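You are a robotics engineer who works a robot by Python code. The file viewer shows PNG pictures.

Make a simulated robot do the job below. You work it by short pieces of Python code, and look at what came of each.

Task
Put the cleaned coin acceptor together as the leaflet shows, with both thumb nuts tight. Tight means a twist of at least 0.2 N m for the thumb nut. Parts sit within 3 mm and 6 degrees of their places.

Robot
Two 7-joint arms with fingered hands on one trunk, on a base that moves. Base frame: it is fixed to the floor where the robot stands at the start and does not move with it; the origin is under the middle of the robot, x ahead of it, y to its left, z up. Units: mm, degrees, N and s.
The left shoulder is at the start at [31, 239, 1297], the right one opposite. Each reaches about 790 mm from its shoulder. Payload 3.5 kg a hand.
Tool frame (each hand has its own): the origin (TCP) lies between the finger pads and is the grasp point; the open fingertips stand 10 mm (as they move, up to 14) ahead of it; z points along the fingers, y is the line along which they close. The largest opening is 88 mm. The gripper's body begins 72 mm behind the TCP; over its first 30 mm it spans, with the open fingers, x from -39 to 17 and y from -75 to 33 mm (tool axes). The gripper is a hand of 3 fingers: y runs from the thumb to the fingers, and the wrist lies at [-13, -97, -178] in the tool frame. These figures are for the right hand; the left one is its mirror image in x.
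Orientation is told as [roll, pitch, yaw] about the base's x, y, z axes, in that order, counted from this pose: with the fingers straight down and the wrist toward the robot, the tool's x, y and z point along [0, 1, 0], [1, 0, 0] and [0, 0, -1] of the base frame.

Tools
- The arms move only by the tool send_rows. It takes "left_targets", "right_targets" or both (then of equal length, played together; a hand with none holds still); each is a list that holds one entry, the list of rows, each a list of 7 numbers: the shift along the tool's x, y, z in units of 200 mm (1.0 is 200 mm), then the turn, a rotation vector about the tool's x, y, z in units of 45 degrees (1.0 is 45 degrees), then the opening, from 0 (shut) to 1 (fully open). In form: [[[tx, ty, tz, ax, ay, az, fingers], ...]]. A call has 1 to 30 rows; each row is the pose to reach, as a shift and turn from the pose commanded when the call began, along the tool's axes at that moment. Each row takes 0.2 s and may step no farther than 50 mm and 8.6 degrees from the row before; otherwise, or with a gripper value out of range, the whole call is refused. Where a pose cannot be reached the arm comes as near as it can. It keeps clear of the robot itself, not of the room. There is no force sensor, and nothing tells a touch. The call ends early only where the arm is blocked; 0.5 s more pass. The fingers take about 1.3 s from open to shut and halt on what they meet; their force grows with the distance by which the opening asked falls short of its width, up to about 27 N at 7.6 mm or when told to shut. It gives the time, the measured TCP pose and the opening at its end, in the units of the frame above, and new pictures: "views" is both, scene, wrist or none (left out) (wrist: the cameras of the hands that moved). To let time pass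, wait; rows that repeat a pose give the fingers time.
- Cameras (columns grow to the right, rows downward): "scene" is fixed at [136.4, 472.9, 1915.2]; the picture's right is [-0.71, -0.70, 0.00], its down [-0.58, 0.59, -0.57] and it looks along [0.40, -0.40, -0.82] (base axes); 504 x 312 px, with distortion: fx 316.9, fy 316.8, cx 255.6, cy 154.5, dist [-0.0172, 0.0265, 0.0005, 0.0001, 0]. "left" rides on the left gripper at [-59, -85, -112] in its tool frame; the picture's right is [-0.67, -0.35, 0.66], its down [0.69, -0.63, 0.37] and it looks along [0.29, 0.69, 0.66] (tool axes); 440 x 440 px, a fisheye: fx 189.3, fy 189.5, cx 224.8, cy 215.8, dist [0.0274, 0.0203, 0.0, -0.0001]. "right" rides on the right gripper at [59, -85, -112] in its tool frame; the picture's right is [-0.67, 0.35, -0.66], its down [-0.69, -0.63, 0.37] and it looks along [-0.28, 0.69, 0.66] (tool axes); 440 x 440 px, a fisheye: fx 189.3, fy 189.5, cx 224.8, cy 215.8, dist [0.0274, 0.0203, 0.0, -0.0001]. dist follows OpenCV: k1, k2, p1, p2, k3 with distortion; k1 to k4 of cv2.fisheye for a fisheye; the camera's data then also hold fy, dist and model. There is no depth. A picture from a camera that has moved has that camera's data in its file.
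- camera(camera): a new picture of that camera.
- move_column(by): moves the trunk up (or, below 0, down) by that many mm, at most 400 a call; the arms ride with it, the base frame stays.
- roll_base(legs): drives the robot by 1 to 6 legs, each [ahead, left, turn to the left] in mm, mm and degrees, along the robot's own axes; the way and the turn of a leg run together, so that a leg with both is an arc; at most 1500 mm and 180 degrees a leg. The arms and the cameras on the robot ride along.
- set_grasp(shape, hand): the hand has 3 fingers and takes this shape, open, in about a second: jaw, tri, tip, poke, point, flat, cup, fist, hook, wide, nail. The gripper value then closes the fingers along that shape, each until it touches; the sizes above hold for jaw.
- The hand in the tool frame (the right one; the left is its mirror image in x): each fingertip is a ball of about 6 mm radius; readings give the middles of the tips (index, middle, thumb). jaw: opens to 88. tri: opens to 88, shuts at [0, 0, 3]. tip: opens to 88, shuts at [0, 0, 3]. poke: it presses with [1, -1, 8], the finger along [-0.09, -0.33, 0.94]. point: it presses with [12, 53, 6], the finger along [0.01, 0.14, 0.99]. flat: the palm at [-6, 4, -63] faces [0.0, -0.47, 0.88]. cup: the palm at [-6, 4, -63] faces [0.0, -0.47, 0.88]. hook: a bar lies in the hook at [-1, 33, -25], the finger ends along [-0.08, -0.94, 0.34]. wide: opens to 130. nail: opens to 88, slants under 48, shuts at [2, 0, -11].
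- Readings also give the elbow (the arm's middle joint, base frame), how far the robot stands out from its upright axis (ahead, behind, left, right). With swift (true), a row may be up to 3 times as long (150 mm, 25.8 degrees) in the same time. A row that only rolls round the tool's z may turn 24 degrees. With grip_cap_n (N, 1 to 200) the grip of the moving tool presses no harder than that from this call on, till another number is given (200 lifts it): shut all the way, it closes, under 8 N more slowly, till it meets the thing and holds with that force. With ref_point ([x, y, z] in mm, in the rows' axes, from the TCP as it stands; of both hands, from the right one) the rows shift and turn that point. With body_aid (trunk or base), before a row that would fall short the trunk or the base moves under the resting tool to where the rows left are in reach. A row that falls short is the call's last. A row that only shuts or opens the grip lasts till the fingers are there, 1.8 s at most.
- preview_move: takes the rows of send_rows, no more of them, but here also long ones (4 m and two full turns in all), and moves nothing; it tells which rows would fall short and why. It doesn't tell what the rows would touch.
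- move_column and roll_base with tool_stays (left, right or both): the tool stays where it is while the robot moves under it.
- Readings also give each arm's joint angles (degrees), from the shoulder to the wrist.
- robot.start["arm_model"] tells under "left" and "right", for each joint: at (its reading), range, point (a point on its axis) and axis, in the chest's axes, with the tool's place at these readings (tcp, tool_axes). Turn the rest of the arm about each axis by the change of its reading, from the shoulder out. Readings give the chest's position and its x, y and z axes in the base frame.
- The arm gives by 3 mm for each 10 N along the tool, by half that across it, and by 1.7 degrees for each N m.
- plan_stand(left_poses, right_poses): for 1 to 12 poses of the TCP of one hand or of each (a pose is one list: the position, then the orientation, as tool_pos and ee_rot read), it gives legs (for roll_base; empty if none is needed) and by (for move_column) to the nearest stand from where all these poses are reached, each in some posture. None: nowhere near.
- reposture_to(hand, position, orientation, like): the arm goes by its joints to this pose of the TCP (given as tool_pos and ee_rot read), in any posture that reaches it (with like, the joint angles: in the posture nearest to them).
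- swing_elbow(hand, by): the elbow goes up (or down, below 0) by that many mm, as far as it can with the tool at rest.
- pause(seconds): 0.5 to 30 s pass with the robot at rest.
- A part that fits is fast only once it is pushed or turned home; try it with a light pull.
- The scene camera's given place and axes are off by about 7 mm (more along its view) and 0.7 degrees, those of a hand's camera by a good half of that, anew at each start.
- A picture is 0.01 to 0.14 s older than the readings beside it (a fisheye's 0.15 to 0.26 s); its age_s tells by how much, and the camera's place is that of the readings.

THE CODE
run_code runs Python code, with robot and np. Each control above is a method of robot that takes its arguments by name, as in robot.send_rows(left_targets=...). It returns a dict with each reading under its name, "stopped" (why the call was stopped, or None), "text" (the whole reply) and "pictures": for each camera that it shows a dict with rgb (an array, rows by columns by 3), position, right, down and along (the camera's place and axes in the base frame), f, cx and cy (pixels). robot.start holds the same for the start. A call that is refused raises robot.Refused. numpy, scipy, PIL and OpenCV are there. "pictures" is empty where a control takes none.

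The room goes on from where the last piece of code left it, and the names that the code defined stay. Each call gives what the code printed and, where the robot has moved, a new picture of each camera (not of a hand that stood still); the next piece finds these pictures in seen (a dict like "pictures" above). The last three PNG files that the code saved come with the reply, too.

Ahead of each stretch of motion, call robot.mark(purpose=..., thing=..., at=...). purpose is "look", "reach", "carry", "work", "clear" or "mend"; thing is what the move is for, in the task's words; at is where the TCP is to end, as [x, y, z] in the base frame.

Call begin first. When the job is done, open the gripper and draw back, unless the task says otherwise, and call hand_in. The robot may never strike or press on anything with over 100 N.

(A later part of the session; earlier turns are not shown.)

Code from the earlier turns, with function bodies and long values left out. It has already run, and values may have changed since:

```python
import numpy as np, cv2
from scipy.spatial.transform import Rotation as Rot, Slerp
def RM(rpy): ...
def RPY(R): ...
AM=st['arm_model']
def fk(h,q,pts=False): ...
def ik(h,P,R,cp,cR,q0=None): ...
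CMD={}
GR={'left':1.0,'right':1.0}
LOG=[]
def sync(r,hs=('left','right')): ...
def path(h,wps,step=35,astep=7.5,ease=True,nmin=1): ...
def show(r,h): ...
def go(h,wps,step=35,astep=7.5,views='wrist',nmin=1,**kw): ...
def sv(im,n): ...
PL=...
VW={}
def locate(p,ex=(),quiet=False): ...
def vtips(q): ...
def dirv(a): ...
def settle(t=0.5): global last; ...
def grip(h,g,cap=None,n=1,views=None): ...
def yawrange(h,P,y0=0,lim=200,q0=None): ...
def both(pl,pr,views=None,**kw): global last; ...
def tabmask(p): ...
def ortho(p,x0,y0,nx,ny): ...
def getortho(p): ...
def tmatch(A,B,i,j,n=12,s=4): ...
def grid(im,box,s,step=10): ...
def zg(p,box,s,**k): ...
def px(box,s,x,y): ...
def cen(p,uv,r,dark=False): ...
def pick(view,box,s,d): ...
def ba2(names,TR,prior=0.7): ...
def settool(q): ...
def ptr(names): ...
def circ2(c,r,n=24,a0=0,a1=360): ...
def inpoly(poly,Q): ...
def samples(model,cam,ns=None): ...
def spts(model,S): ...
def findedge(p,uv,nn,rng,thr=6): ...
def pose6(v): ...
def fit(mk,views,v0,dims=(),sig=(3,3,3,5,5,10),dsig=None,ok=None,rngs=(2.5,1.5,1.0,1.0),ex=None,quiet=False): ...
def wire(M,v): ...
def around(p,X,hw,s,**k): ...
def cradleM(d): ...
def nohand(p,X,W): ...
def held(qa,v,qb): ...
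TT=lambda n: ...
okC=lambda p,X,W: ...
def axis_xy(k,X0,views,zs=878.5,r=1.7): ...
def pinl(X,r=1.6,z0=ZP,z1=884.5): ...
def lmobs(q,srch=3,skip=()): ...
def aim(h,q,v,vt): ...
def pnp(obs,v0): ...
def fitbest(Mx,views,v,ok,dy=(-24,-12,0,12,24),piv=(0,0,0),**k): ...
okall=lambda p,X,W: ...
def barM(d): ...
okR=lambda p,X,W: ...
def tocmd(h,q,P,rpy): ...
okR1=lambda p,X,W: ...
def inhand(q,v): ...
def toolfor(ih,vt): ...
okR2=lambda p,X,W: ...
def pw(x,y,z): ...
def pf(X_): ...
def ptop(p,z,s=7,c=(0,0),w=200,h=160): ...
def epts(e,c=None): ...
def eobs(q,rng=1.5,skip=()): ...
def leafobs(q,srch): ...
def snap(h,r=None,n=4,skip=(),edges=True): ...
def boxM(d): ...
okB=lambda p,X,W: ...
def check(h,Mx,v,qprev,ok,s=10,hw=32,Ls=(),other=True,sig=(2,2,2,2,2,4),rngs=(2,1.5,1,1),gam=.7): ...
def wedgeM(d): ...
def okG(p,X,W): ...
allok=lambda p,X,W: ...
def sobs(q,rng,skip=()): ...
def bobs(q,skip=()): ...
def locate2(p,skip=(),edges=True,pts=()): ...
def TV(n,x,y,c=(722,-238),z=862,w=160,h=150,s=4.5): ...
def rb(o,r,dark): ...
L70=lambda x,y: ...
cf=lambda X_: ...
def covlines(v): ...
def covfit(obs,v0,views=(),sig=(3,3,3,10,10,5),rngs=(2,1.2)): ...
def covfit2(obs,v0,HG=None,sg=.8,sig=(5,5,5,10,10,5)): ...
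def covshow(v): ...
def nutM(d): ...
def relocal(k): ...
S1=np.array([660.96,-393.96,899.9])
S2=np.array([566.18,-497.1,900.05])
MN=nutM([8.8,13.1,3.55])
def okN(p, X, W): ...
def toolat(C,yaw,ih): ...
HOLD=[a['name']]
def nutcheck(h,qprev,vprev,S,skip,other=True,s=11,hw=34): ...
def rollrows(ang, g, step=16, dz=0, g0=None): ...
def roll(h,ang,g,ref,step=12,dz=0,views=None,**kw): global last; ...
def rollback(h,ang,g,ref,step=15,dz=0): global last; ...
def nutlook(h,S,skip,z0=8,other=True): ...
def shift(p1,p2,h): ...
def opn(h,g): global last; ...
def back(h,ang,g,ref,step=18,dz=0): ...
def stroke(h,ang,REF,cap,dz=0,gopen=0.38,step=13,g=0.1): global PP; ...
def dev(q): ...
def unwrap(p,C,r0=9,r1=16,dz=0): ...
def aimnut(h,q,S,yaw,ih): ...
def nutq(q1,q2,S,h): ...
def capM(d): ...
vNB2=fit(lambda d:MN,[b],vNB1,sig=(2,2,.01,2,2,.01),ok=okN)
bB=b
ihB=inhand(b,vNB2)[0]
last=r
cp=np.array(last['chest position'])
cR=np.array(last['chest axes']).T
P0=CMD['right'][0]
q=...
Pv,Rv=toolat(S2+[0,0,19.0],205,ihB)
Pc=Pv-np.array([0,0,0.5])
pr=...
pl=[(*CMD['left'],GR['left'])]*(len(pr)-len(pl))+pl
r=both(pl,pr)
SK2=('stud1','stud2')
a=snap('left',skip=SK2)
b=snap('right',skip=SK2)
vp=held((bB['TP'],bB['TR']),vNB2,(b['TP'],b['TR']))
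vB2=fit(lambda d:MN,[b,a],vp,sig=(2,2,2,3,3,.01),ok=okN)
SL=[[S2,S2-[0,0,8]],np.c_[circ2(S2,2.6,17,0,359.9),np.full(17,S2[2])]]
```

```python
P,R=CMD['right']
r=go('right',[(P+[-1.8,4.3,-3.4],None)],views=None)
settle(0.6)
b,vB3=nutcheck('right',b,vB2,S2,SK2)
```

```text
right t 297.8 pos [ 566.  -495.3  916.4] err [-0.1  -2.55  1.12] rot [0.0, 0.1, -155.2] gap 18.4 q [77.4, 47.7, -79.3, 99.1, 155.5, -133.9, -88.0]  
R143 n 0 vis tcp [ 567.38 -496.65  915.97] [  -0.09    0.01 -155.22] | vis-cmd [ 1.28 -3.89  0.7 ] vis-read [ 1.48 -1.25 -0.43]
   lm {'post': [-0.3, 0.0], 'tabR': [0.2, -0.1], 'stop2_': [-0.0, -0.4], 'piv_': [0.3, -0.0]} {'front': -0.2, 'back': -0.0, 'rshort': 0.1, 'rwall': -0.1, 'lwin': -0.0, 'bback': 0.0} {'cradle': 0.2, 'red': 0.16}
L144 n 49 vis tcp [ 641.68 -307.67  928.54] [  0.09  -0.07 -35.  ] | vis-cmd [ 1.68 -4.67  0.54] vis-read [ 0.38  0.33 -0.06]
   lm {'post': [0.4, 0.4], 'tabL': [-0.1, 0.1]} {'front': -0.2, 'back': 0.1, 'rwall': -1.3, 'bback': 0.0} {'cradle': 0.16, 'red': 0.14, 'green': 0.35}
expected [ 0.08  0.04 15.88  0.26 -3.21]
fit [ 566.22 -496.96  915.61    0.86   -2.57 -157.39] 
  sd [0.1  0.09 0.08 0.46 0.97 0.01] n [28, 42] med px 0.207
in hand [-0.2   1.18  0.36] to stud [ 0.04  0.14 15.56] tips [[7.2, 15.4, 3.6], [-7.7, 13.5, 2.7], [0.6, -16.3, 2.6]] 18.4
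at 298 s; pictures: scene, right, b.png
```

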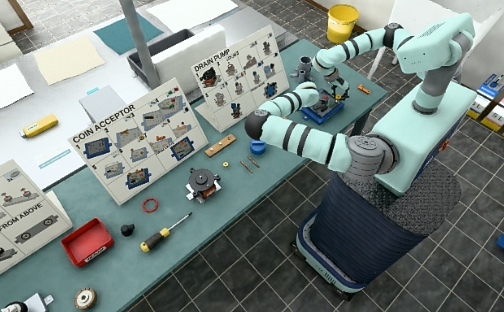

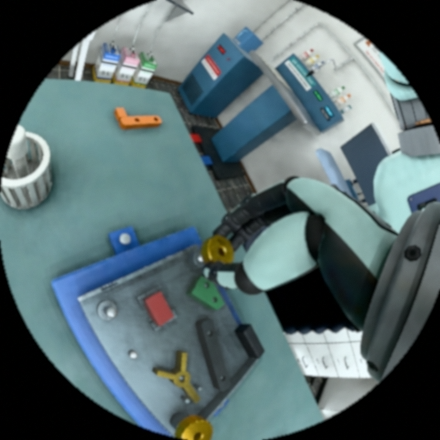

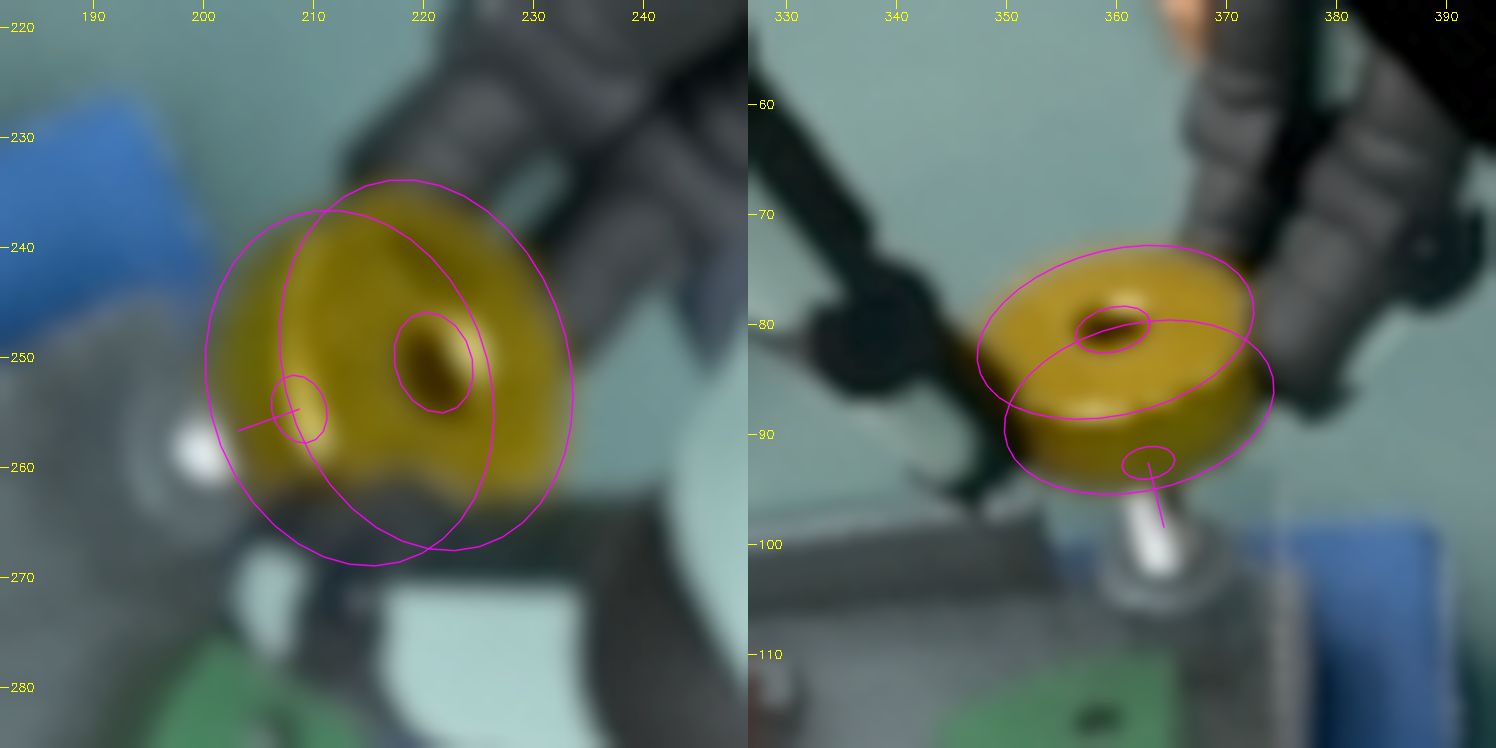

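```python
P,R=CMD['right']
r=go('right',[(P+[0,0,-7.6],None)],step=2.2,views=None)
settle(0.6)
b,vB4=nutcheck('right',b,vB3,S2,SK2)
```

```text
right t 299.6 pos [ 566.2 -496.4  908.6] err [ 0.1  -3.65  0.92] rot [-0.1, 0.0, -155.2] gap 19.5 q [76.3, 47.1, -79.1, 98.4, 154.2, -133.7, -88.5]  
R145 n 0 vis tcp [ 567.47 -496.75  908.38] [  -0.04   -0.03 -155.19] | vis-cmd [ 1.37 -4.    0.7 ] vis-read [ 1.27 -0.35 -0.32]
   lm {'post': [-0.1, 0.2], 'tabR': [0.0, 0.0], 'stop2_': [-0.3, -0.1], 'piv_': [0.1, -0.1]} {'front': -0.0, 'back': -0.0, 'rshort': 0.1, 'rwall': -0.1, 'lwin': 0.0, 'bback': 0.1} {'cradle': 0.13}
L146 n 49 vis tcp [ 641.64 -307.94  928.43] [  0.13  -0.08 -34.99] | vis-cmd [ 1.64 -4.94  0.43] vis-read [ 0.54  0.36 -0.17]
   lm {'post': [0.3, 0.3], 'tabL': [0.0, 0.1]} {'front': -0.2, 'back': 0.1, 'rshort': 0.1, 'rwall': -1.3, 'bback': 0.1} {'cradle': 0.1, 'red': 0.17, 'green': 0.34}
expected [ 0.13  0.03  7.97  0.92 -2.6 ]
fit [ 566.39 -497.1   908.31   -0.16   -2.03 -157.36] 
  sd [0.12 0.1  0.09 0.46 0.95 0.01] n [29, 41] med px 0.20400000000000001
in hand [-0.13  1.13  0.07] to stud [ 0.21 -0.    8.26] tips [[7.2, 15.4, 3.6], [-7.7, 13.5, 2.7], [-1.5, -16.0, 2.2]] 19.5
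at 300 s; pictures: scene, right, b.png
```

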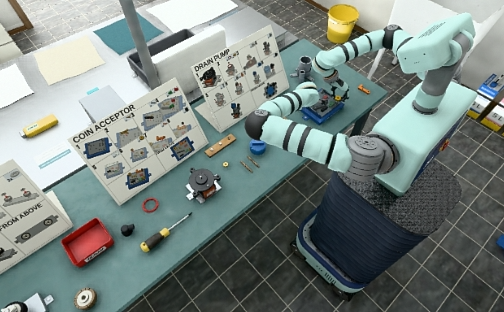

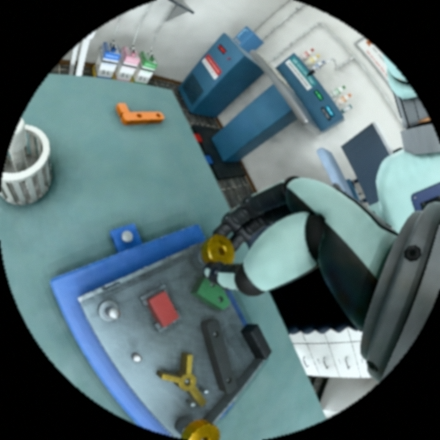

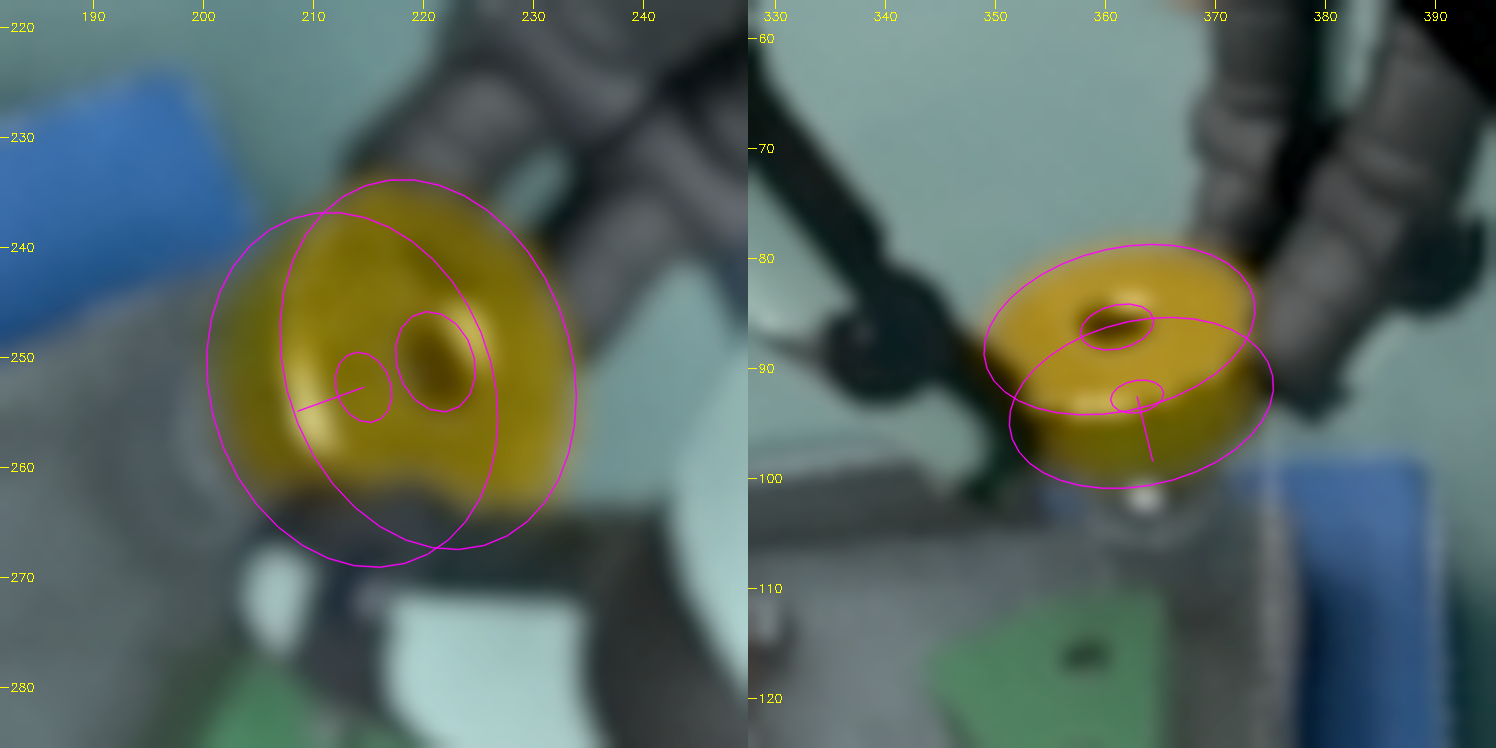

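```python
robot.mark(purpose='work',thing='second thumb nut',at=[566,-497,906])
P,R=CMD['right']
r=go('right',[(P+[0,0,-1.0],None)],views=None,grip_cap_n=14)
REFB=[-0.15,1.15,0]
r=roll('right',200,0.1,REFB,step=12,dz=0.6)
settle(0.6)
(b,a),v=nutlook('right',S2,SK2,z0=7.5);print(dev(b));bE=b
sv(np.hstack([cv2.resize(a['rgb'],None,fx=2,fy=2,interpolation=cv2.INTER_CUBIC),cv2.resize(b['rgb'],None,fx=2,fy=2,interpolation=cv2.INTER_CUBIC)]),'a.png')
```

```text
right t 300.8 pos [ 566.6 -496.3  908.3] err [ 0.5  -3.55  1.62] rot [-0.1, 0.0, -155.2] gap 19.6 q [76.3, 47.1, -79.1, 98.0, 154.2, -133.7, -88.7]  
right t 304.7 pos [ 565.5 -496.8  908.3] err [ 1.67 -3.75  2.22] rot [0.2, -0.5, 5.0] gap 17.8 q [47.1, 67.7, -61.8, 141.1, 56.4, -94.4, 108.2]  
R147 n 94 vis tcp [ 564.42 -497.29  907.9 ] [ 0.16 -0.53  4.92] | vis-cmd [ 0.58 -4.24  1.82] vis-read [-1.08 -0.49 -0.4 ]
   lm {} {'front': 0.1, 'back': -0.0, 'lwin': -0.2, 'bback': -0.3, 'bleft': 0.4} {'cradle': 0.21, 'green': 0.32}
L148 n 51 vis tcp [ 641.6  -308.27  928.24] [  0.17  -0.05 -34.98] | vis-cmd [ 1.6  -5.27  0.24] vis-read [ 0.2   0.33 -0.36]
   lm {'post': [0.4, 0.3], 'tabL': [0.0, 0.1]} {'front': -0.1, 'back': 0.1, 'rshort': -0.2, 'rwall': -1.0, 'bback': 0.1} {'cradle': 0.09, 'red': 0.07, 'green': 0.34}
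fit [ 566.76 -497.08  907.9    -0.71    0.5     0.  ] 
  sd [0.13 0.13 0.17 0.62 0.92 0.01] n [27, 41] med px 0.22499999999999998
in hand [0.01 2.35 0.02] to stud [0.58 0.02 7.85] z on axis 8.15 [[7.3, 14.4, 3.3], [-7.7, 13.5, 2.7], [-0.3, -15.1, 2.7]] 17.8
(array([-4.27,  0.21, -1.82]), array([-0.53,  0.16,  0.08]))
at 305 s; pictures: scene, right, b.png, a.png
```

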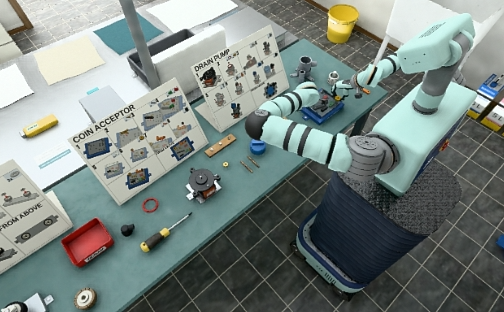

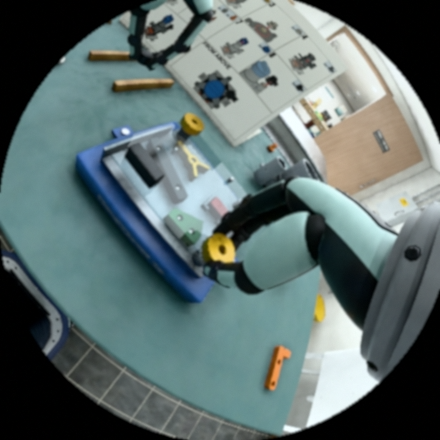

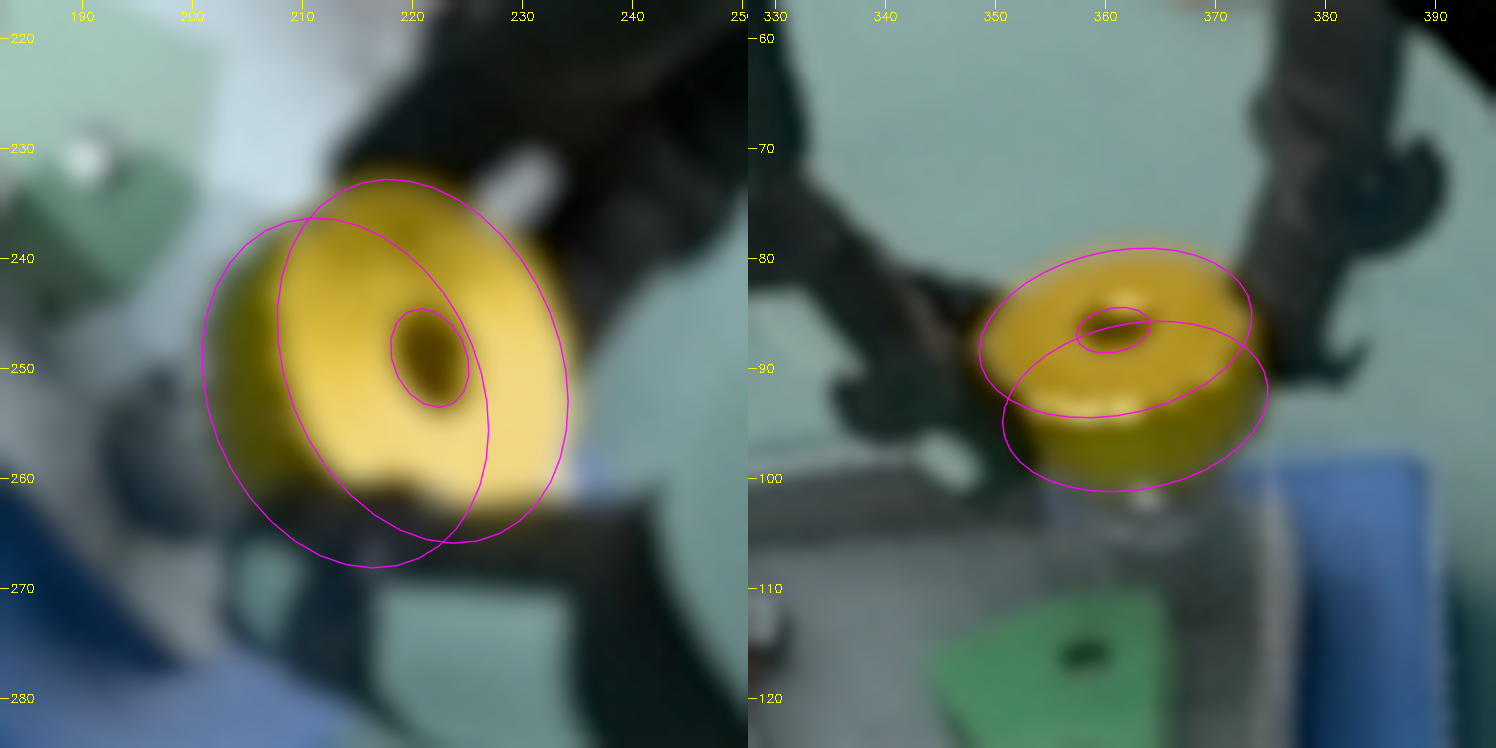

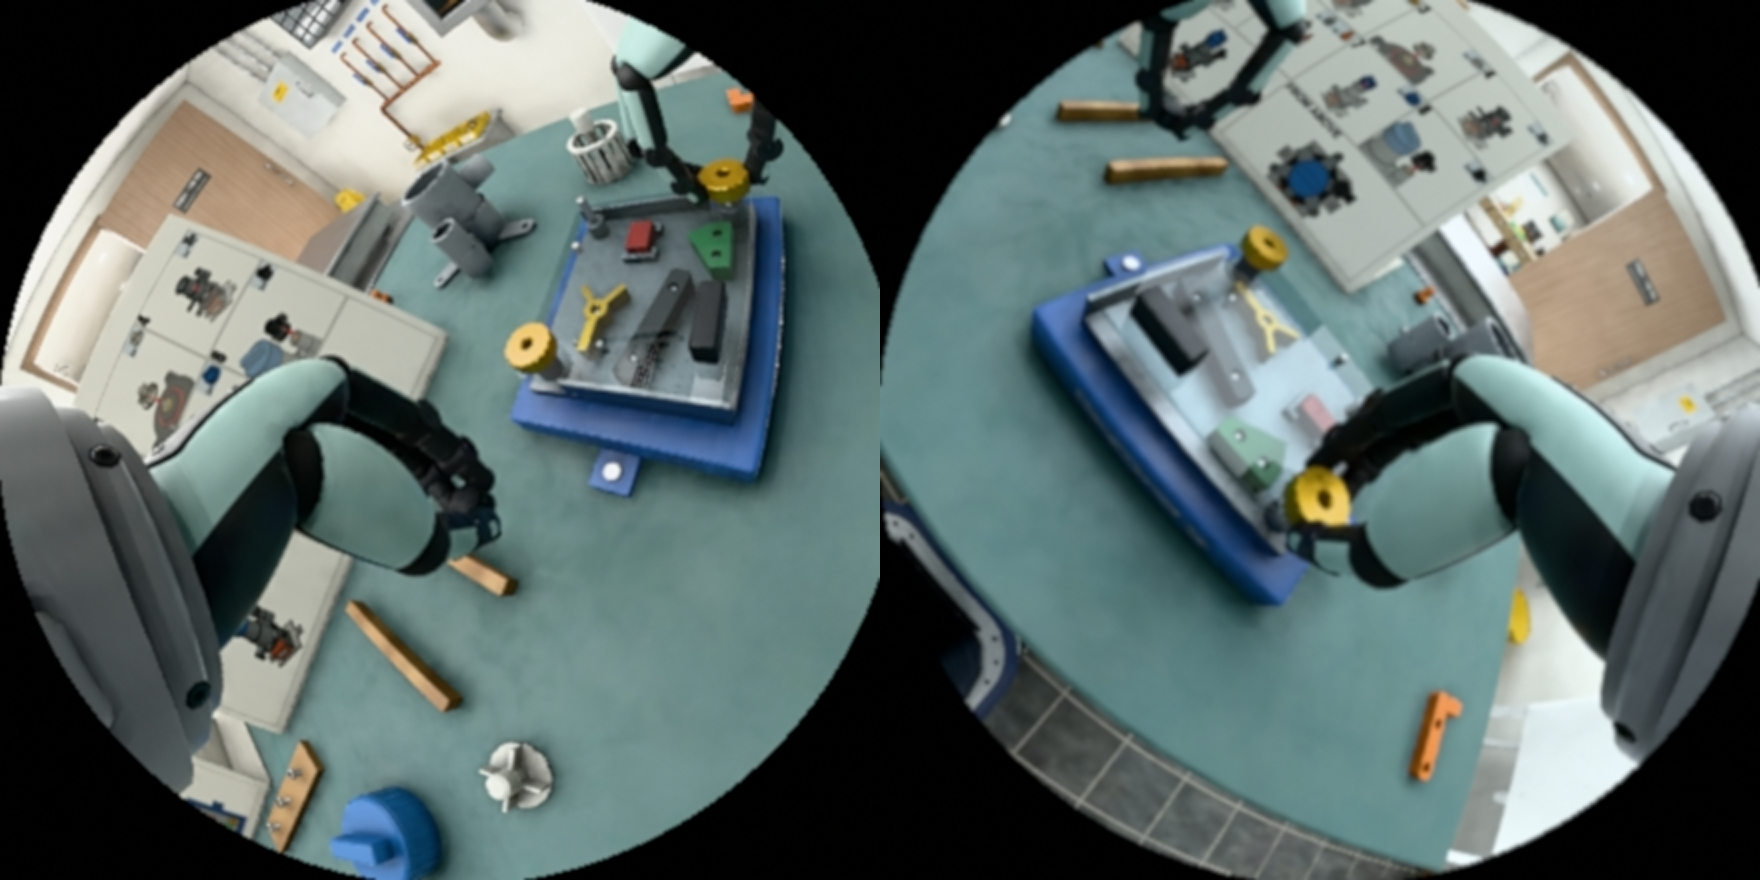

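```python
def cycle(h,aback,afwd,ref,dz=0.5,gopen=0.38,g=0.1,cap=16,sb=20,sf=13):
    """open, swing back, shut, screw on: one call"""
    global last
    P,R=CMD[h];ref=np.array(ref,float)
    rw=[[0,0,0,0,0,0,gopen]]+rollrows(-aback,gopen,sb)+[[0,0,0,0,0,-aback/45,g]]
    rw+=[[0,0,z,0,0,t-aback/45,g] for _,_,z,_,_,t,_ in rollrows(afwd,g,sf,dz)]
    r=robot.send_rows(**{h+'_targets':[rw]},ref_point=list(map(float,ref)),grip_cap_n=cap);last=r
    R2=R@Rot.from_euler('z',afwd-aback,degrees=True).as_matrix();CMD[h]=(P+R@(ref+[0,0,dz])-R2@ref,R2);GR[h]=g;LOG.append((h,CMD[h],r))
    show(r,h);print('   tips',r[h+'_fingertips'])
    if r['stopped']: print(r['text'])
    return r
print(len(rollrows(200,0,20)),len(rollrows(195,0,13)))
REFB=[-0.15,1.15,0]
r=cycle('right',200,195,REFB,dz=0.8)
if not r['stopped']: r=cycle('right',195,195,REFB,dz=0.8)
settle(0.6)
(b,a),v=nutlook('right',S2,SK2,z0=7);print(dev(b))
HOLD[0]=b['name'];print('nut A',[round(fit(lambda d:MN,[p],[*(S1+[0,0,5]),0,0,0],sig=(.01,.01,1.5,.01,.01,.01),quiet=True)[2]-S1[2],2) for p in (b,a)])
```

```text
11 16
right t 313.1 pos [ 565.6 -496.4  906.9] err [ 1.77 -3.25  1.62] rot [0.0, 0.0, 9.9] gap 20.2 q [49.8, 70.3, -64.8, 140.8, 55.3, -87.3, 102.5]  
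   tips [[7.0, 15.4, 2.9], [-7.3, 15.5, 2.9], [1.5, -13.6, 1.6]]
right t 321.0 pos [ 564.9 -498.5  905.2] err [ 1.07 -5.35  0.72] rot [0.1, -0.3, 9.9] gap 19.8 q [50.7, 70.8, -66.5, 140.8, 54.0, -85.9, 103.0]  
   tips [[7.0, 16.5, 2.9], [-8.8, 13.8, 3.3], [0.1, -14.3, 2.4]]
R149 n 100 vis tcp [ 564.07 -497.75  904.73] [ 0.13 -0.37  9.87] | vis-cmd [ 0.24 -4.59  0.25] vis-read [-0.93  0.75 -0.37]
   lm {} {'front': 0.1, 'back': 0.1, 'lwin': 0.1, 'bback': -0.2, 'bleft': -0.2} {'cradle': 0.13, 'green': 0.26}
L150 n 49 vis tcp [ 641.63 -308.33  928.25] [  0.14  -0.04 -35.  ] | vis-cmd [ 1.63 -5.33  0.25] vis-read [-0.17 -0.03 -0.15]
   lm {'post': [0.4, 0.4], 'tabL': [-0.0, 0.2]} {'front': -0.1, 'back': 0.1, 'rwall': -1.3, 'bback': 0.1} {'cradle': 0.1, 'red': 0.11, 'green': 0.33}
fit [ 566.67 -497.1   906.73   -0.98   -0.03    0.  ] 
  sd [0.13 0.11 0.15 0.53 0.83 0.01] n [29, 42] med px 0.141
in hand [ 0.2   2.68 -1.99] to stud [0.49 0.   6.68] z on axis 7.01 [[7.0, 16.5, 2.9], [-8.8, 13.8, 3.3], [0.1, -14.3, 2.4]] 19.8
(array([-4.57, -0.57, -0.25]), array([-0.37,  0.13,  0.13]))
nut A [np.float64(4.76), np.float64(5.04)]
at 322 s; pictures: scene, right, b.png
```

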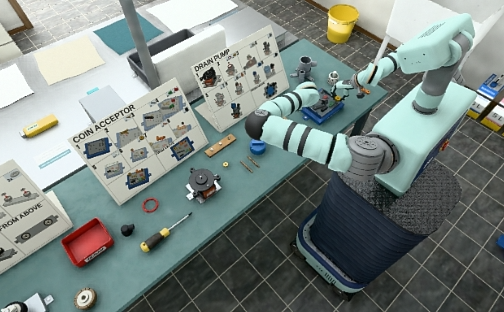

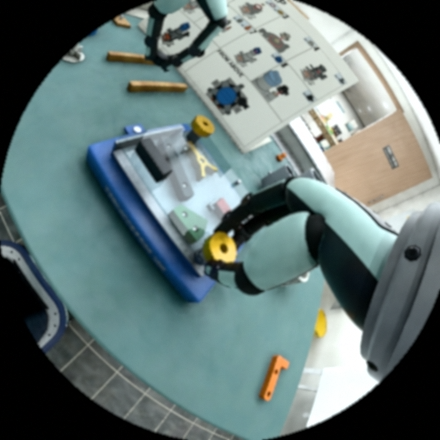

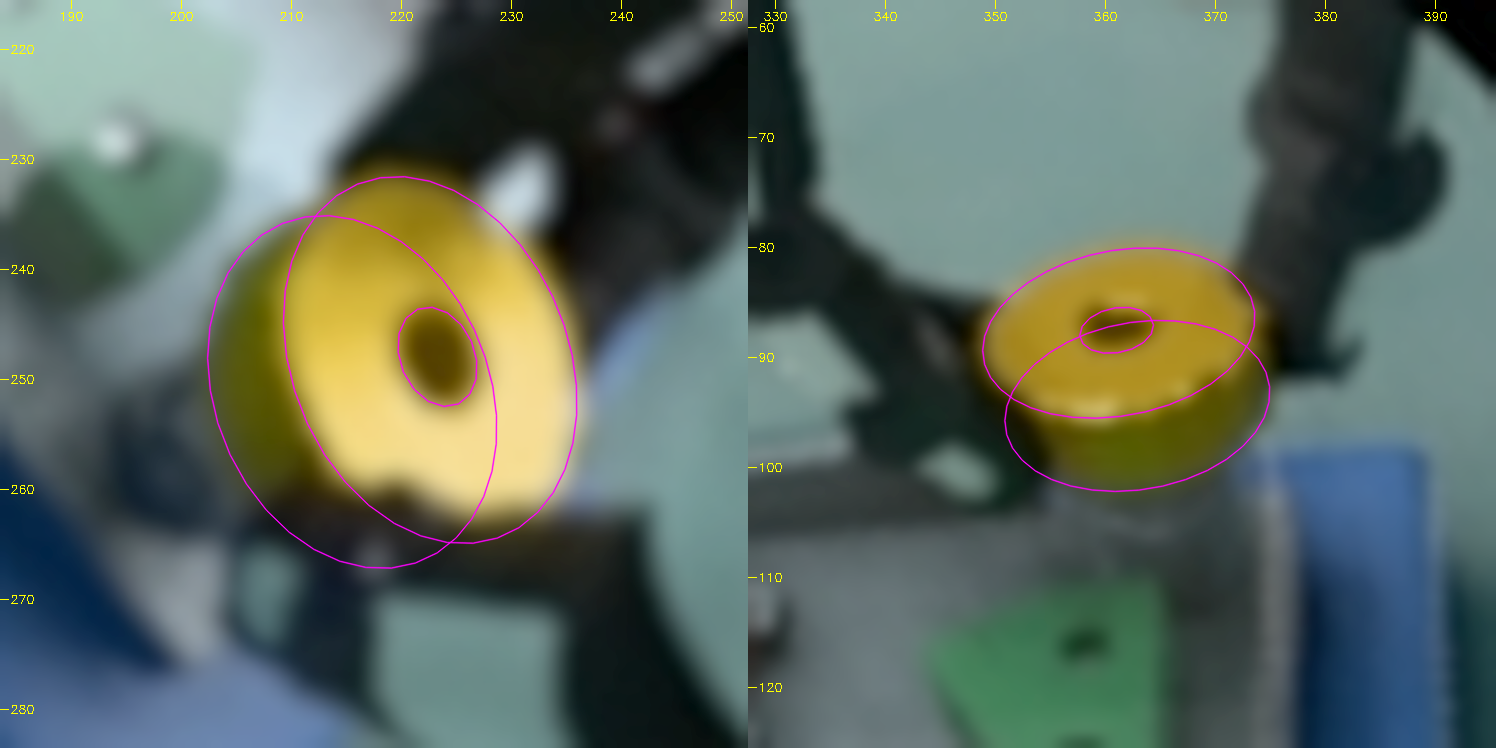

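```python
for i in range(3):
    r=cycle('right',195,195,REFB,dz=0.0)
    if r['stopped']: break
settle(0.6)
(b,a),v=nutlook('right',S2,SK2,z0=5.5);print(dev(b))
```

```text
right t 329.8 pos [ 565.  -499.   904.7] err [ 1.17 -5.85  0.22] rot [0.2, -0.1, 9.8] gap 19.1 q [53.3, 71.5, -69.4, 140.8, 53.6, -84.9, 104.3]  
   tips [[7.2, 16.3, 2.9], [-8.8, 13.8, 3.3], [-0.4, -14.1, 1.4]]
right t 337.7 pos [ 564.3 -495.5  904.6] err [ 0.47 -2.35  0.12] rot [0.4, -0.4, 10.2] gap 18.6 q [56.8, 72.3, -73.9, 140.9, 52.0, -82.6, 105.8]  
   tips [[8.2, 14.9, 2.5], [-8.0, 15.7, 3.2], [0.5, -13.6, 2.4]]
right t 345.8 pos [ 566.1 -498.   904.5] err [ 2.27 -4.85  0.02] rot [-0.2, -0.2, 10.0] gap 16.0 q [59.0, 72.4, -76.3, 140.7, 51.9, -82.7, 107.0]  
   tips [[7.5, 13.9, 3.8], [-8.2, 13.4, 2.5], [-0.8, -14.8, 1.3]]
R151 n 100 vis tcp [ 565.28 -498.22  903.98] [-0.08 -0.28  9.89] | vis-cmd [ 1.44 -5.07 -0.49] vis-read [-0.92 -0.22 -0.52]
   lm {} {'front': 0.1, 'back': -0.0, 'lwin': -0.1, 'bback': -0.2} {'cradle': 0.22, 'green': 0.25}
L152 n 51 vis tcp [ 641.93 -308.32  927.9 ] [  0.19  -0.05 -34.98] | vis-cmd [ 1.93 -5.32 -0.1 ] vis-read [ 1.23 -0.02 -0.1 ]
   lm {'post': [0.5, 0.0], 'tabL': [0.0, 0.1]} {'front': -0.0, 'back': 0.0, 'rshort': -0.0, 'bback': -0.0} {'cradle': 0.12, 'red': 0.14, 'green': 0.34}
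fit [ 566.9  -497.17  904.78   -0.07    0.38   -0.  ] 
  sd [0.13 0.12 0.16 0.58 0.85 0.01] n [28, 39] med px 0.17099999999999999
in hand [ 0.75  1.79 -0.78] to stud [ 0.72 -0.07  4.73] z on axis 5.13 [[7.5, 13.9, 3.8], [-8.2, 13.4, 2.5], [-0.8, -14.8, 1.3]] 16.0
(array([-5.24,  0.54,  0.49]), array([-0.28, -0.08,  0.11]))
at 346 s; pictures: scene, right, b.png
```

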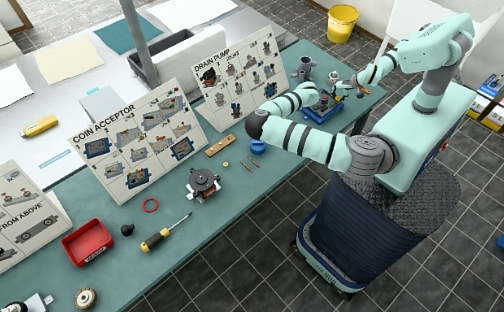

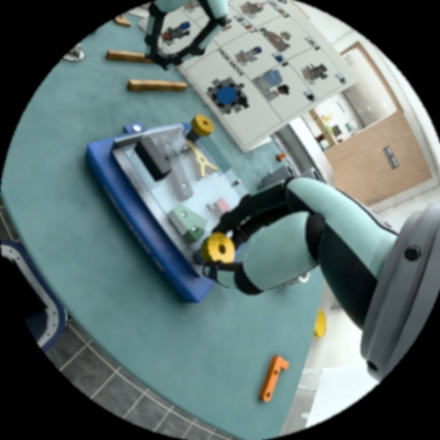

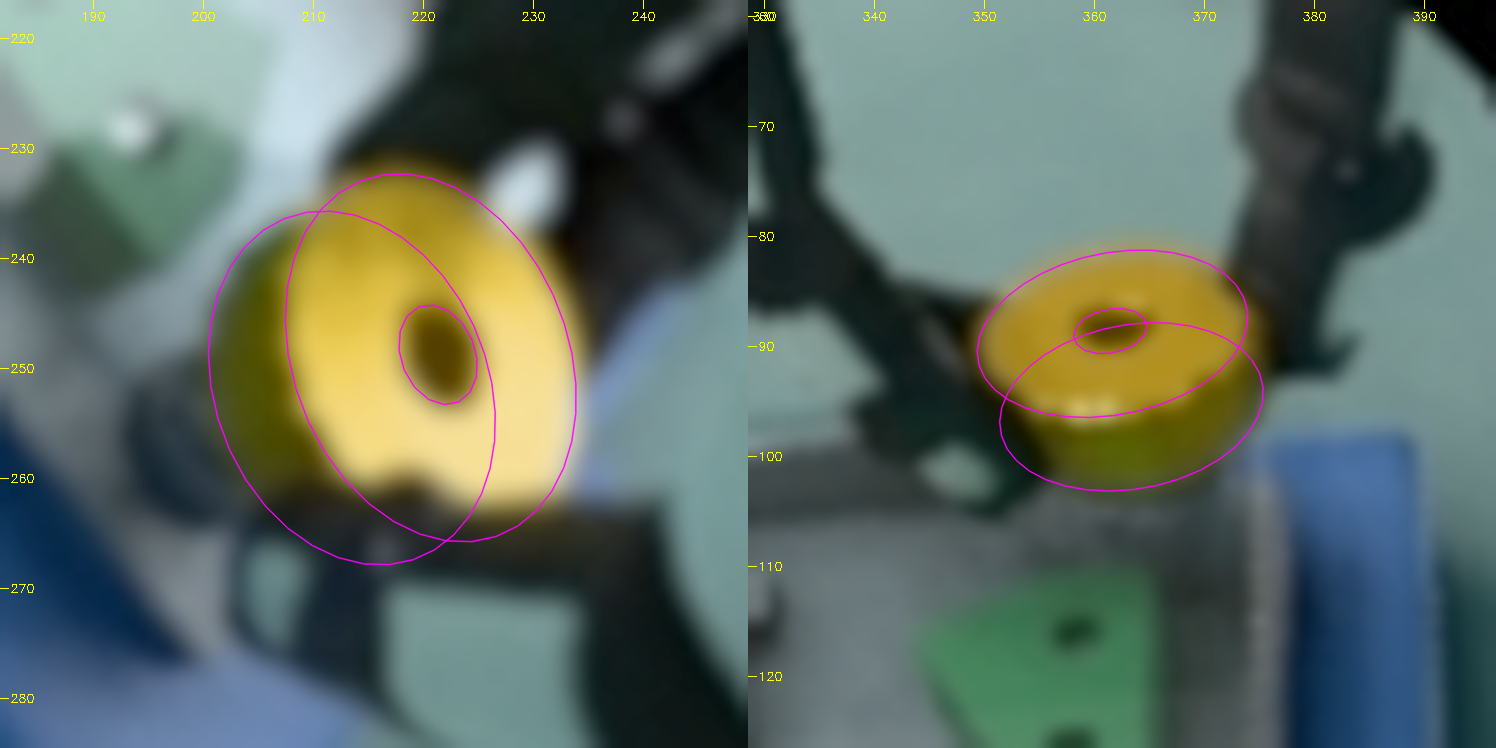

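```python
r=cycle('right',195,30,REFB,dz=-0.2,cap=20,sf=10)
for i in range(6):
    tx=last['right_fingertips'][2][0];yaw=RPY(CMD['right'][1])[2]%360
    print('yaw',round(yaw),'thumb x',tx)
    if tx<-2.2 or yaw<35 or r['stopped']: break
    r=roll('right',28,0.1,REFB,step=10)
print(last['right_fingertips'])
settle(0.5)
(b,a),v=nutlook('right',S2,SK2,z0=5);print(dev(b))
```

```text
right t 352.1 pos [ 566.  -495.7  904.9] err [-0.13 -2.35  0.22] rot [-0.1, -0.2, 175.1] gap 15.3 q [81.5, 53.2, -88.8, 96.1, 153.3, -106.7, -88.8]  
   tips [[8.5, 13.4, 3.9], [-7.8, 13.8, 3.1], [-1.0, -15.3, 2.3]]
yaw 175 thumb x -1.0
right t 353.4 pos [ 565.7 -495.8  904.9] err [-0.18 -1.95  0.22] rot [-0.1, -0.2, 146.9] gap 14.9 q [77.1, 60.7, -85.6, 99.7, 150.2, -89.6, -77.8]  
yaw 147 thumb x -0.2
right t 354.4 pos [ 565.5 -495.8  905. ] err [ 0.08 -1.62  0.32] rot [-0.2, 0.0, 119.3] gap 14.9 q [74.4, 69.0, -85.2, 107.5, 142.4, -67.9, -65.3]  
yaw 119 thumb x -0.2
right t 355.5 pos [ 566.2 -496.2  904.6] err [ 1.34 -1.95 -0.08] rot [0.2, -0.1, 91.1] gap 14.9 q [74.8, 76.6, -89.6, 117.2, 126.8, -43.8, -44.7]  
yaw 91 thumb x 1.2
right t 356.8 pos [ 565.7 -497.1  906.5] err [ 1.36 -3.04  1.82] rot [0.1, -0.2, 63.0] gap 14.9 q [77.6, 80.2, -97.2, 127.3, 80.5, -27.9, 11.5]  
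yaw 63 thumb x 1.2
right t 358.0 pos [ 565.6 -497.3  906. ] err [ 1.63 -3.66  1.32] rot [0.2, -0.1, 35.3] gap 15.8 q [64.2, 79.1, -83.2, 135.8, 50.3, -50.6, 70.4]  
yaw 35 thumb x 2.1
[[7.1, 15.5, 3.8], [-7.3, 13.9, 2.8], [2.1, -14.8, 2.0]]
R153 n 83 vis tcp [ 564.95 -496.8   904.01] [ 0.24 -0.29 35.02] | vis-cmd [ 0.99 -3.16 -0.67] vis-read [-0.65  0.5  -0.79]
   lm {} {'front': 0.2, 'back': 0.1, 'lwin': 0.0, 'bback': -0.1} {'cradle': 0.22}
L154 n 51 vis tcp [ 642.05 -307.59  928.12] [  0.09  -0.04 -34.98] | vis-cmd [ 2.05 -4.59  0.12] vis-read [0.35 0.61 0.22]
   lm {'post': [0.1, 0.7], 'tabL': [0.0, 0.3]} {'front': -0.1, 'back': 0.2, 'rshort': -0.1, 'rwall': -1.2, 'bback': 0.1} {'cradle': 0.15, 'red': 0.14, 'green': 0.43}
fit [ 566.56 -496.75  904.88    0.26    0.17   -0.  ] 
  sd [0.13 0.1  0.13 0.58 0.71 0.01] n [28, 38] med px 0.144
in hand [-0.87  1.35 -0.86] to stud [0.38 0.35 4.83] z on axis 4.83 [[8.1, 15.6, 4.5], [-7.3, 13.9, 2.8], [2.1, -14.8, 2.0]] 15.3
(array([-3.16, -1.01,  0.67]), array([-0.29,  0.24, -0.02]))
at 358 s; pictures: scene, right, b.png
```

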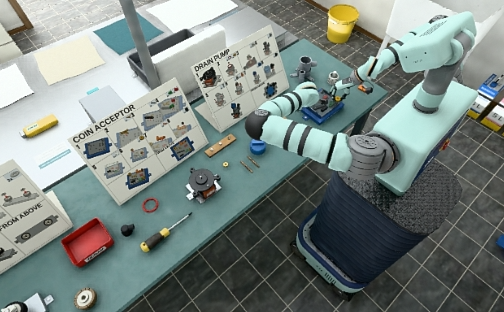

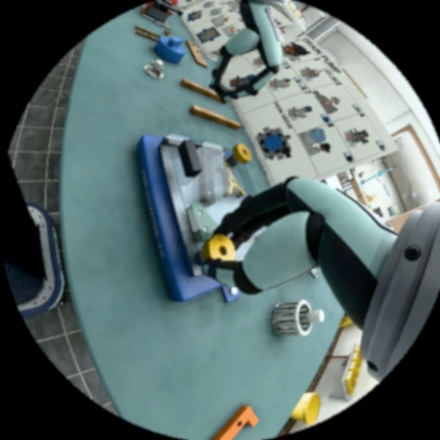

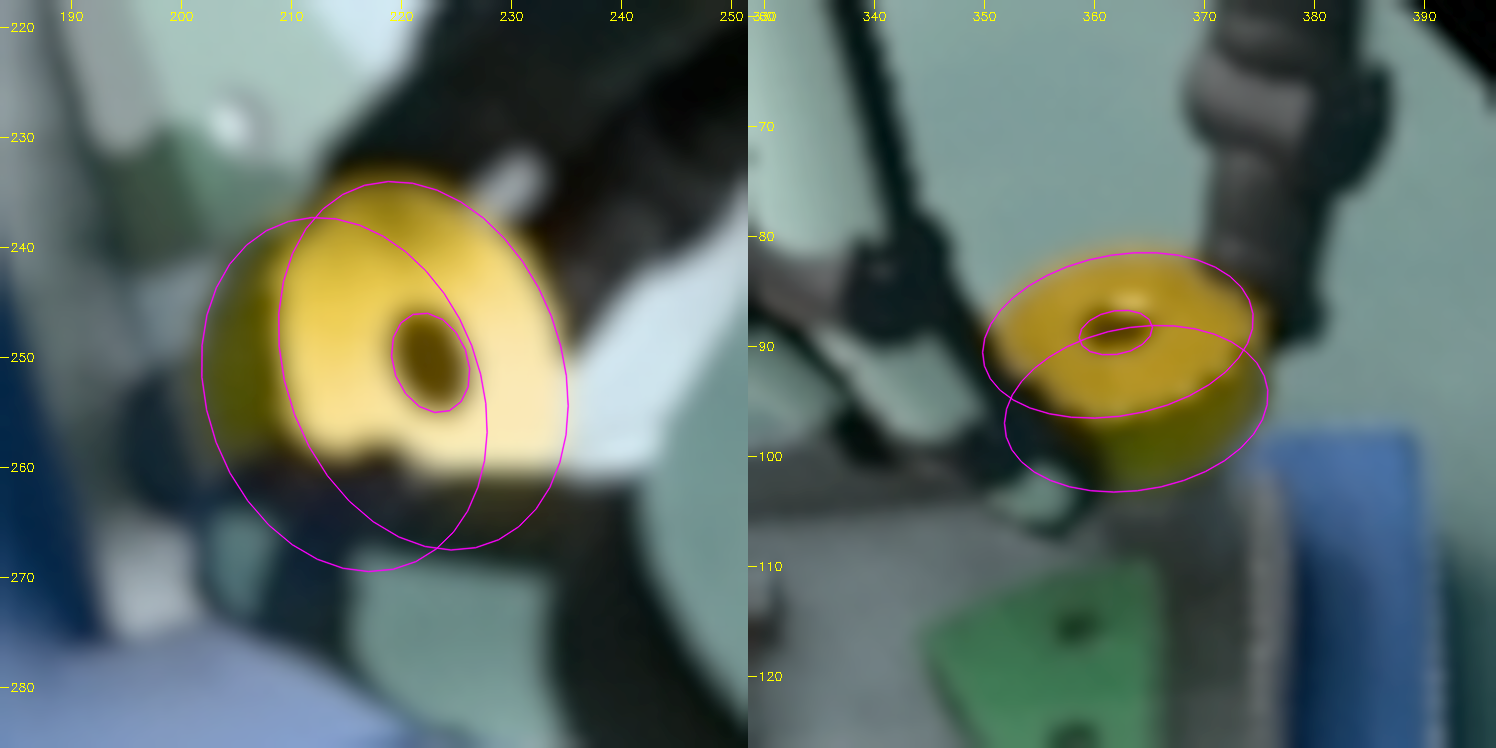

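```python
r=cycle('right',160,30,REFB,dz=-0.3,cap=20,sf=10)
for i in range(6):
    tx=last['right_fingertips'][2][0];yaw=RPY(CMD['right'][1])[2]%360
    print('yaw',round(yaw),'thumb x',tx,last['right_fingertips'])
    if tx<-2.2 or yaw<38 or r['stopped']: break
    r=roll('right',28,0.1,REFB,step=10)
settle(0.5)
(b,a),v=nutlook('right',S2,SK2,z0=4.6);print(dev(b))
```

```text
right t 363.8 pos [ 566.9 -496.6  906.6] err [ 0.83 -3.06  1.62] rot [-0.1, 0.0, 165.1] gap 17.4 q [81.2, 56.0, -88.8, 97.3, 153.2, -100.3, -85.7]  
   tips [[7.8, 13.4, 4.0], [-7.3, 13.9, 2.8], [-1.7, -14.9, 1.3]]
yaw 165 thumb x -1.7 [[7.8, 13.4, 4.0], [-7.3, 13.9, 2.8], [-1.7, -14.9, 1.3]]
right t 365.1 pos [ 566.8 -497.   906.5] err [ 1.07 -3.    1.52] rot [0.0, -0.3, 137.2] gap 17.1 q [77.6, 63.6, -87.2, 102.0, 148.9, -81.4, -74.8]  
yaw 137 thumb x -1.7 [[7.8, 13.4, 4.0], [-7.3, 13.9, 2.8], [-1.7, -14.9, 1.3]]
right t 366.1 pos [ 567.4 -497.1  907.1] err [ 2.17 -2.86  2.12] rot [0.2, -0.3, 109.4] gap 16.5 q [76.4, 72.2, -88.7, 110.7, 140.1, -58.7, -61.1]  
yaw 109 thumb x 0.0 [[6.9, 15.2, 4.2], [-7.3, 13.9, 2.8], [0.0, -15.7, 1.9]]
right t 367.3 pos [ 566.7 -497.2  906.7] err [ 2.03 -2.99  1.72] rot [0.0, -0.2, 81.3] gap 16.1 q [78.5, 78.3, -95.6, 120.8, 116.4, -34.1, -32.8]  
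yaw 81 thumb x -0.8 [[6.7, 15.4, 2.8], [-7.1, 14.2, 2.3], [-0.8, -15.2, 2.2]]
right t 368.4 pos [ 565.7 -497.1  905.5] err [ 1.52 -3.17  0.52] rot [0.2, -0.2, 53.4] gap 16.0 q [75.6, 81.2, -94.9, 131.1, 63.6, -32.3, 37.0]  
yaw 53 thumb x -1.7 [[7.2, 15.4, 2.6], [-6.8, 14.7, 3.3], [-1.7, -14.6, 2.0]]
right t 369.7 pos [ 565.5 -496.8  905.4] err [ 1.61 -3.35  0.42] rot [0.2, -0.2, 25.4] gap 16.6 q [66.9, 78.0, -85.3, 139.0, 47.6, -60.9, 87.9]  
yaw 25 thumb x -1.7 [[8.0, 14.1, 3.1], [-6.8, 14.7, 3.3], [-1.7, -14.6, 2.0]]
R155 n 94 vis tcp [ 564.22 -496.09  904.71] [ 0.12 -0.31 25.18] | vis-cmd [ 0.33 -2.64 -0.26] vis-read [-1.18 -0.49  1.41]
   lm {} {'front': 0.1, 'back': 0.1, 'lwin': 0.0, 'bback': -0.2} {'cradle': 0.2, 'green': 0.33}
L156 n 51 vis tcp [ 641.84 -307.26  928.36] [  0.08  -0.06 -34.98] | vis-cmd [ 1.84 -4.26  0.36] vis-read [ 2.04  0.64 -0.24]
   lm {'post': [0.1, 0.9], 'tabL': [-0.0, 0.3]} {'front': -0.1, 'back': 0.1, 'rshort': -0.2, 'rwall': -1.2, 'bback': 0.0} {'cradle': 0.21, 'red': 0.14, 'green': 0.47}
fit [ 566.6  -497.2   904.35    0.53   -0.39   -0.  ] 
  sd [0.14 0.11 0.15 0.65 0.87 0.01] n [20, 36] med px 0.132
in hand [-2.02  1.68  0.37] to stud [ 0.42 -0.1   4.3 ] z on axis 4.55 [[7.8, 13.6, 2.6], [-6.8, 14.7, 3.3], [5.2, -14.0, 1.5]] 17.0
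(array([-2.53, -0.82,  0.26]), array([-0.31,  0.12, -0.18]))
at 370 s; pictures: scene, right, b.png
```

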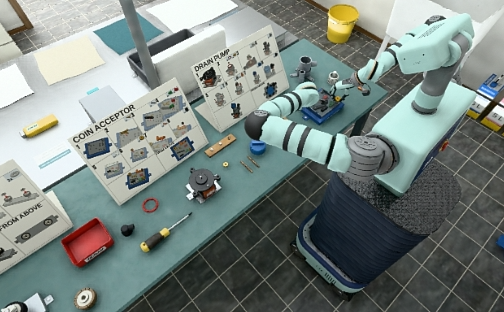

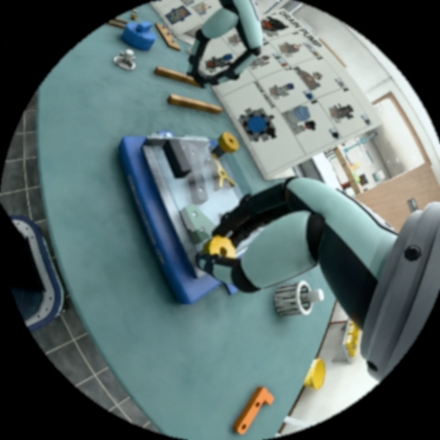

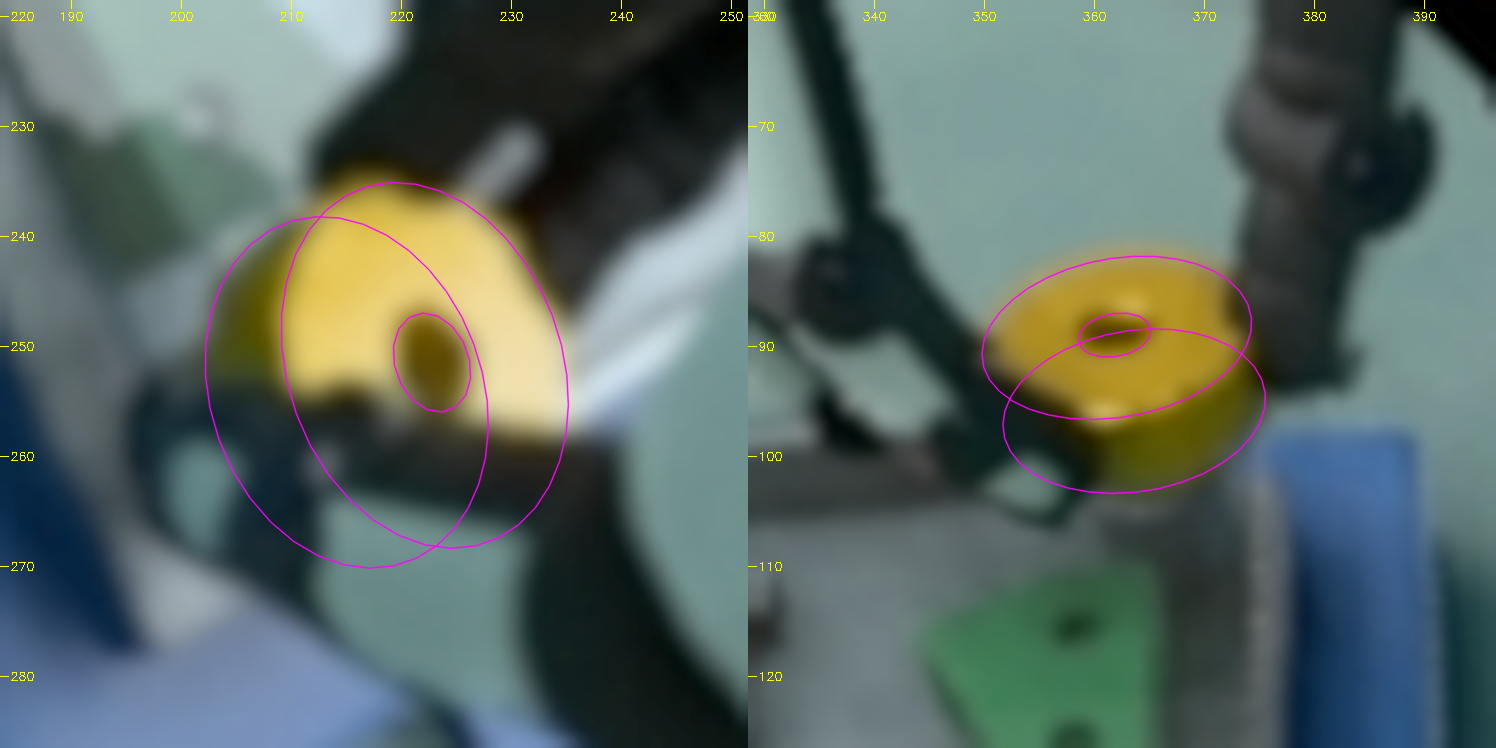

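```python
b1=snap('right',skip=SK2);print(last['right_fingertips'])
opn('right',0.40);settle(0.5)
b2=snap('right',skip=SK2);a=snap('left',skip=SK2)
nutq(b1,b2,S2,'right');print(dev(b1),dev(b2),'nut in hand',(b2['TR'].T@(S2+[0,0,4.5]-b2['TP'])).round(1))
HOLD[0]=b2['name'];vv=fit(lambda d:MN,[b2,a],[*(S2+[0,0,4.5]),0,0,0],sig=(1.5,1.5,1.5,3,3,.01),ok=okN);print(vv[:3]-S2)
NB0=vv[:3].copy()
sv(np.vstack([unwrap(p,NB0) for p in (VW['L152'],VW['L154'],VW['L156'],a,VW['R153'],b1,b2)]),'b.png')
sv(np.hstack([around(p,NB0,34,11,gam=.8) for p in (b2,a)]),'a.png')
```

```text
R157 n 94 vis tcp [ 564.2  -496.09  904.73] [ 0.12 -0.3  25.18] | vis-cmd [ 0.31 -2.64 -0.25] vis-read [-1.2  -0.49  1.43]
   lm {} {'front': 0.1, 'back': 0.2, 'lwin': 0.0, 'bback': -0.1} {'cradle': 0.2, 'green': 0.39}
[[7.8, 13.6, 2.6], [-6.8, 14.7, 3.3], [5.2, -14.0, 1.5]]
R158 n 95 vis tcp [ 563.53 -496.66  904.73] [ 0.14 -0.24 25.  ] | vis-cmd [-0.36 -3.21 -0.25] vis-read [-0.87  0.14  0.33]
   lm {} {'front': 0.1, 'back': 0.1, 'lwin': 0.0, 'bback': -0.1} {'cradle': 0.22, 'green': 0.28}
L159 n 50 vis tcp [ 641.54 -307.76  928.3 ] [  0.11  -0.06 -34.98] | vis-cmd [ 1.54 -4.76  0.3 ] vis-read [ 1.94  0.64 -0.3 ]
   lm {'post': [0.4, 0.3], 'tabL': [-0.1, 0.3]} {'front': -0.2, 'back': 0.1, 'rshort': -0.0, 'rwall': -1.2, 'bback': 0.1} {'cradle': 0.15, 'red': 0.18, 'green': 0.34}
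snap F [1.6 5.7 0. ] T [-0.04 -0.01 -0.11] twist on nut 0.094
flow F [ 1.4  6.2 -0.1] T [-0.03 -0.01 -0.11] twist on nut 0.096
(array([-2.52, -0.83,  0.25]), array([-0.3 ,  0.12, -0.18])) (array([-2.76, -1.68,  0.25]), array([-0.24,  0.14,  0.  ])) nut in hand [-1.5  2.2  0.2]
fit [ 566.38 -497.05  904.72    0.51   -1.07    0.  ] 
  sd [0.08 0.06 0.09 0.43 0.44 0.01] n [59, 59] med px 0.174
[0.2  0.05 4.67]
at 372 s; pictures: scene, right, b.png, a.png
```

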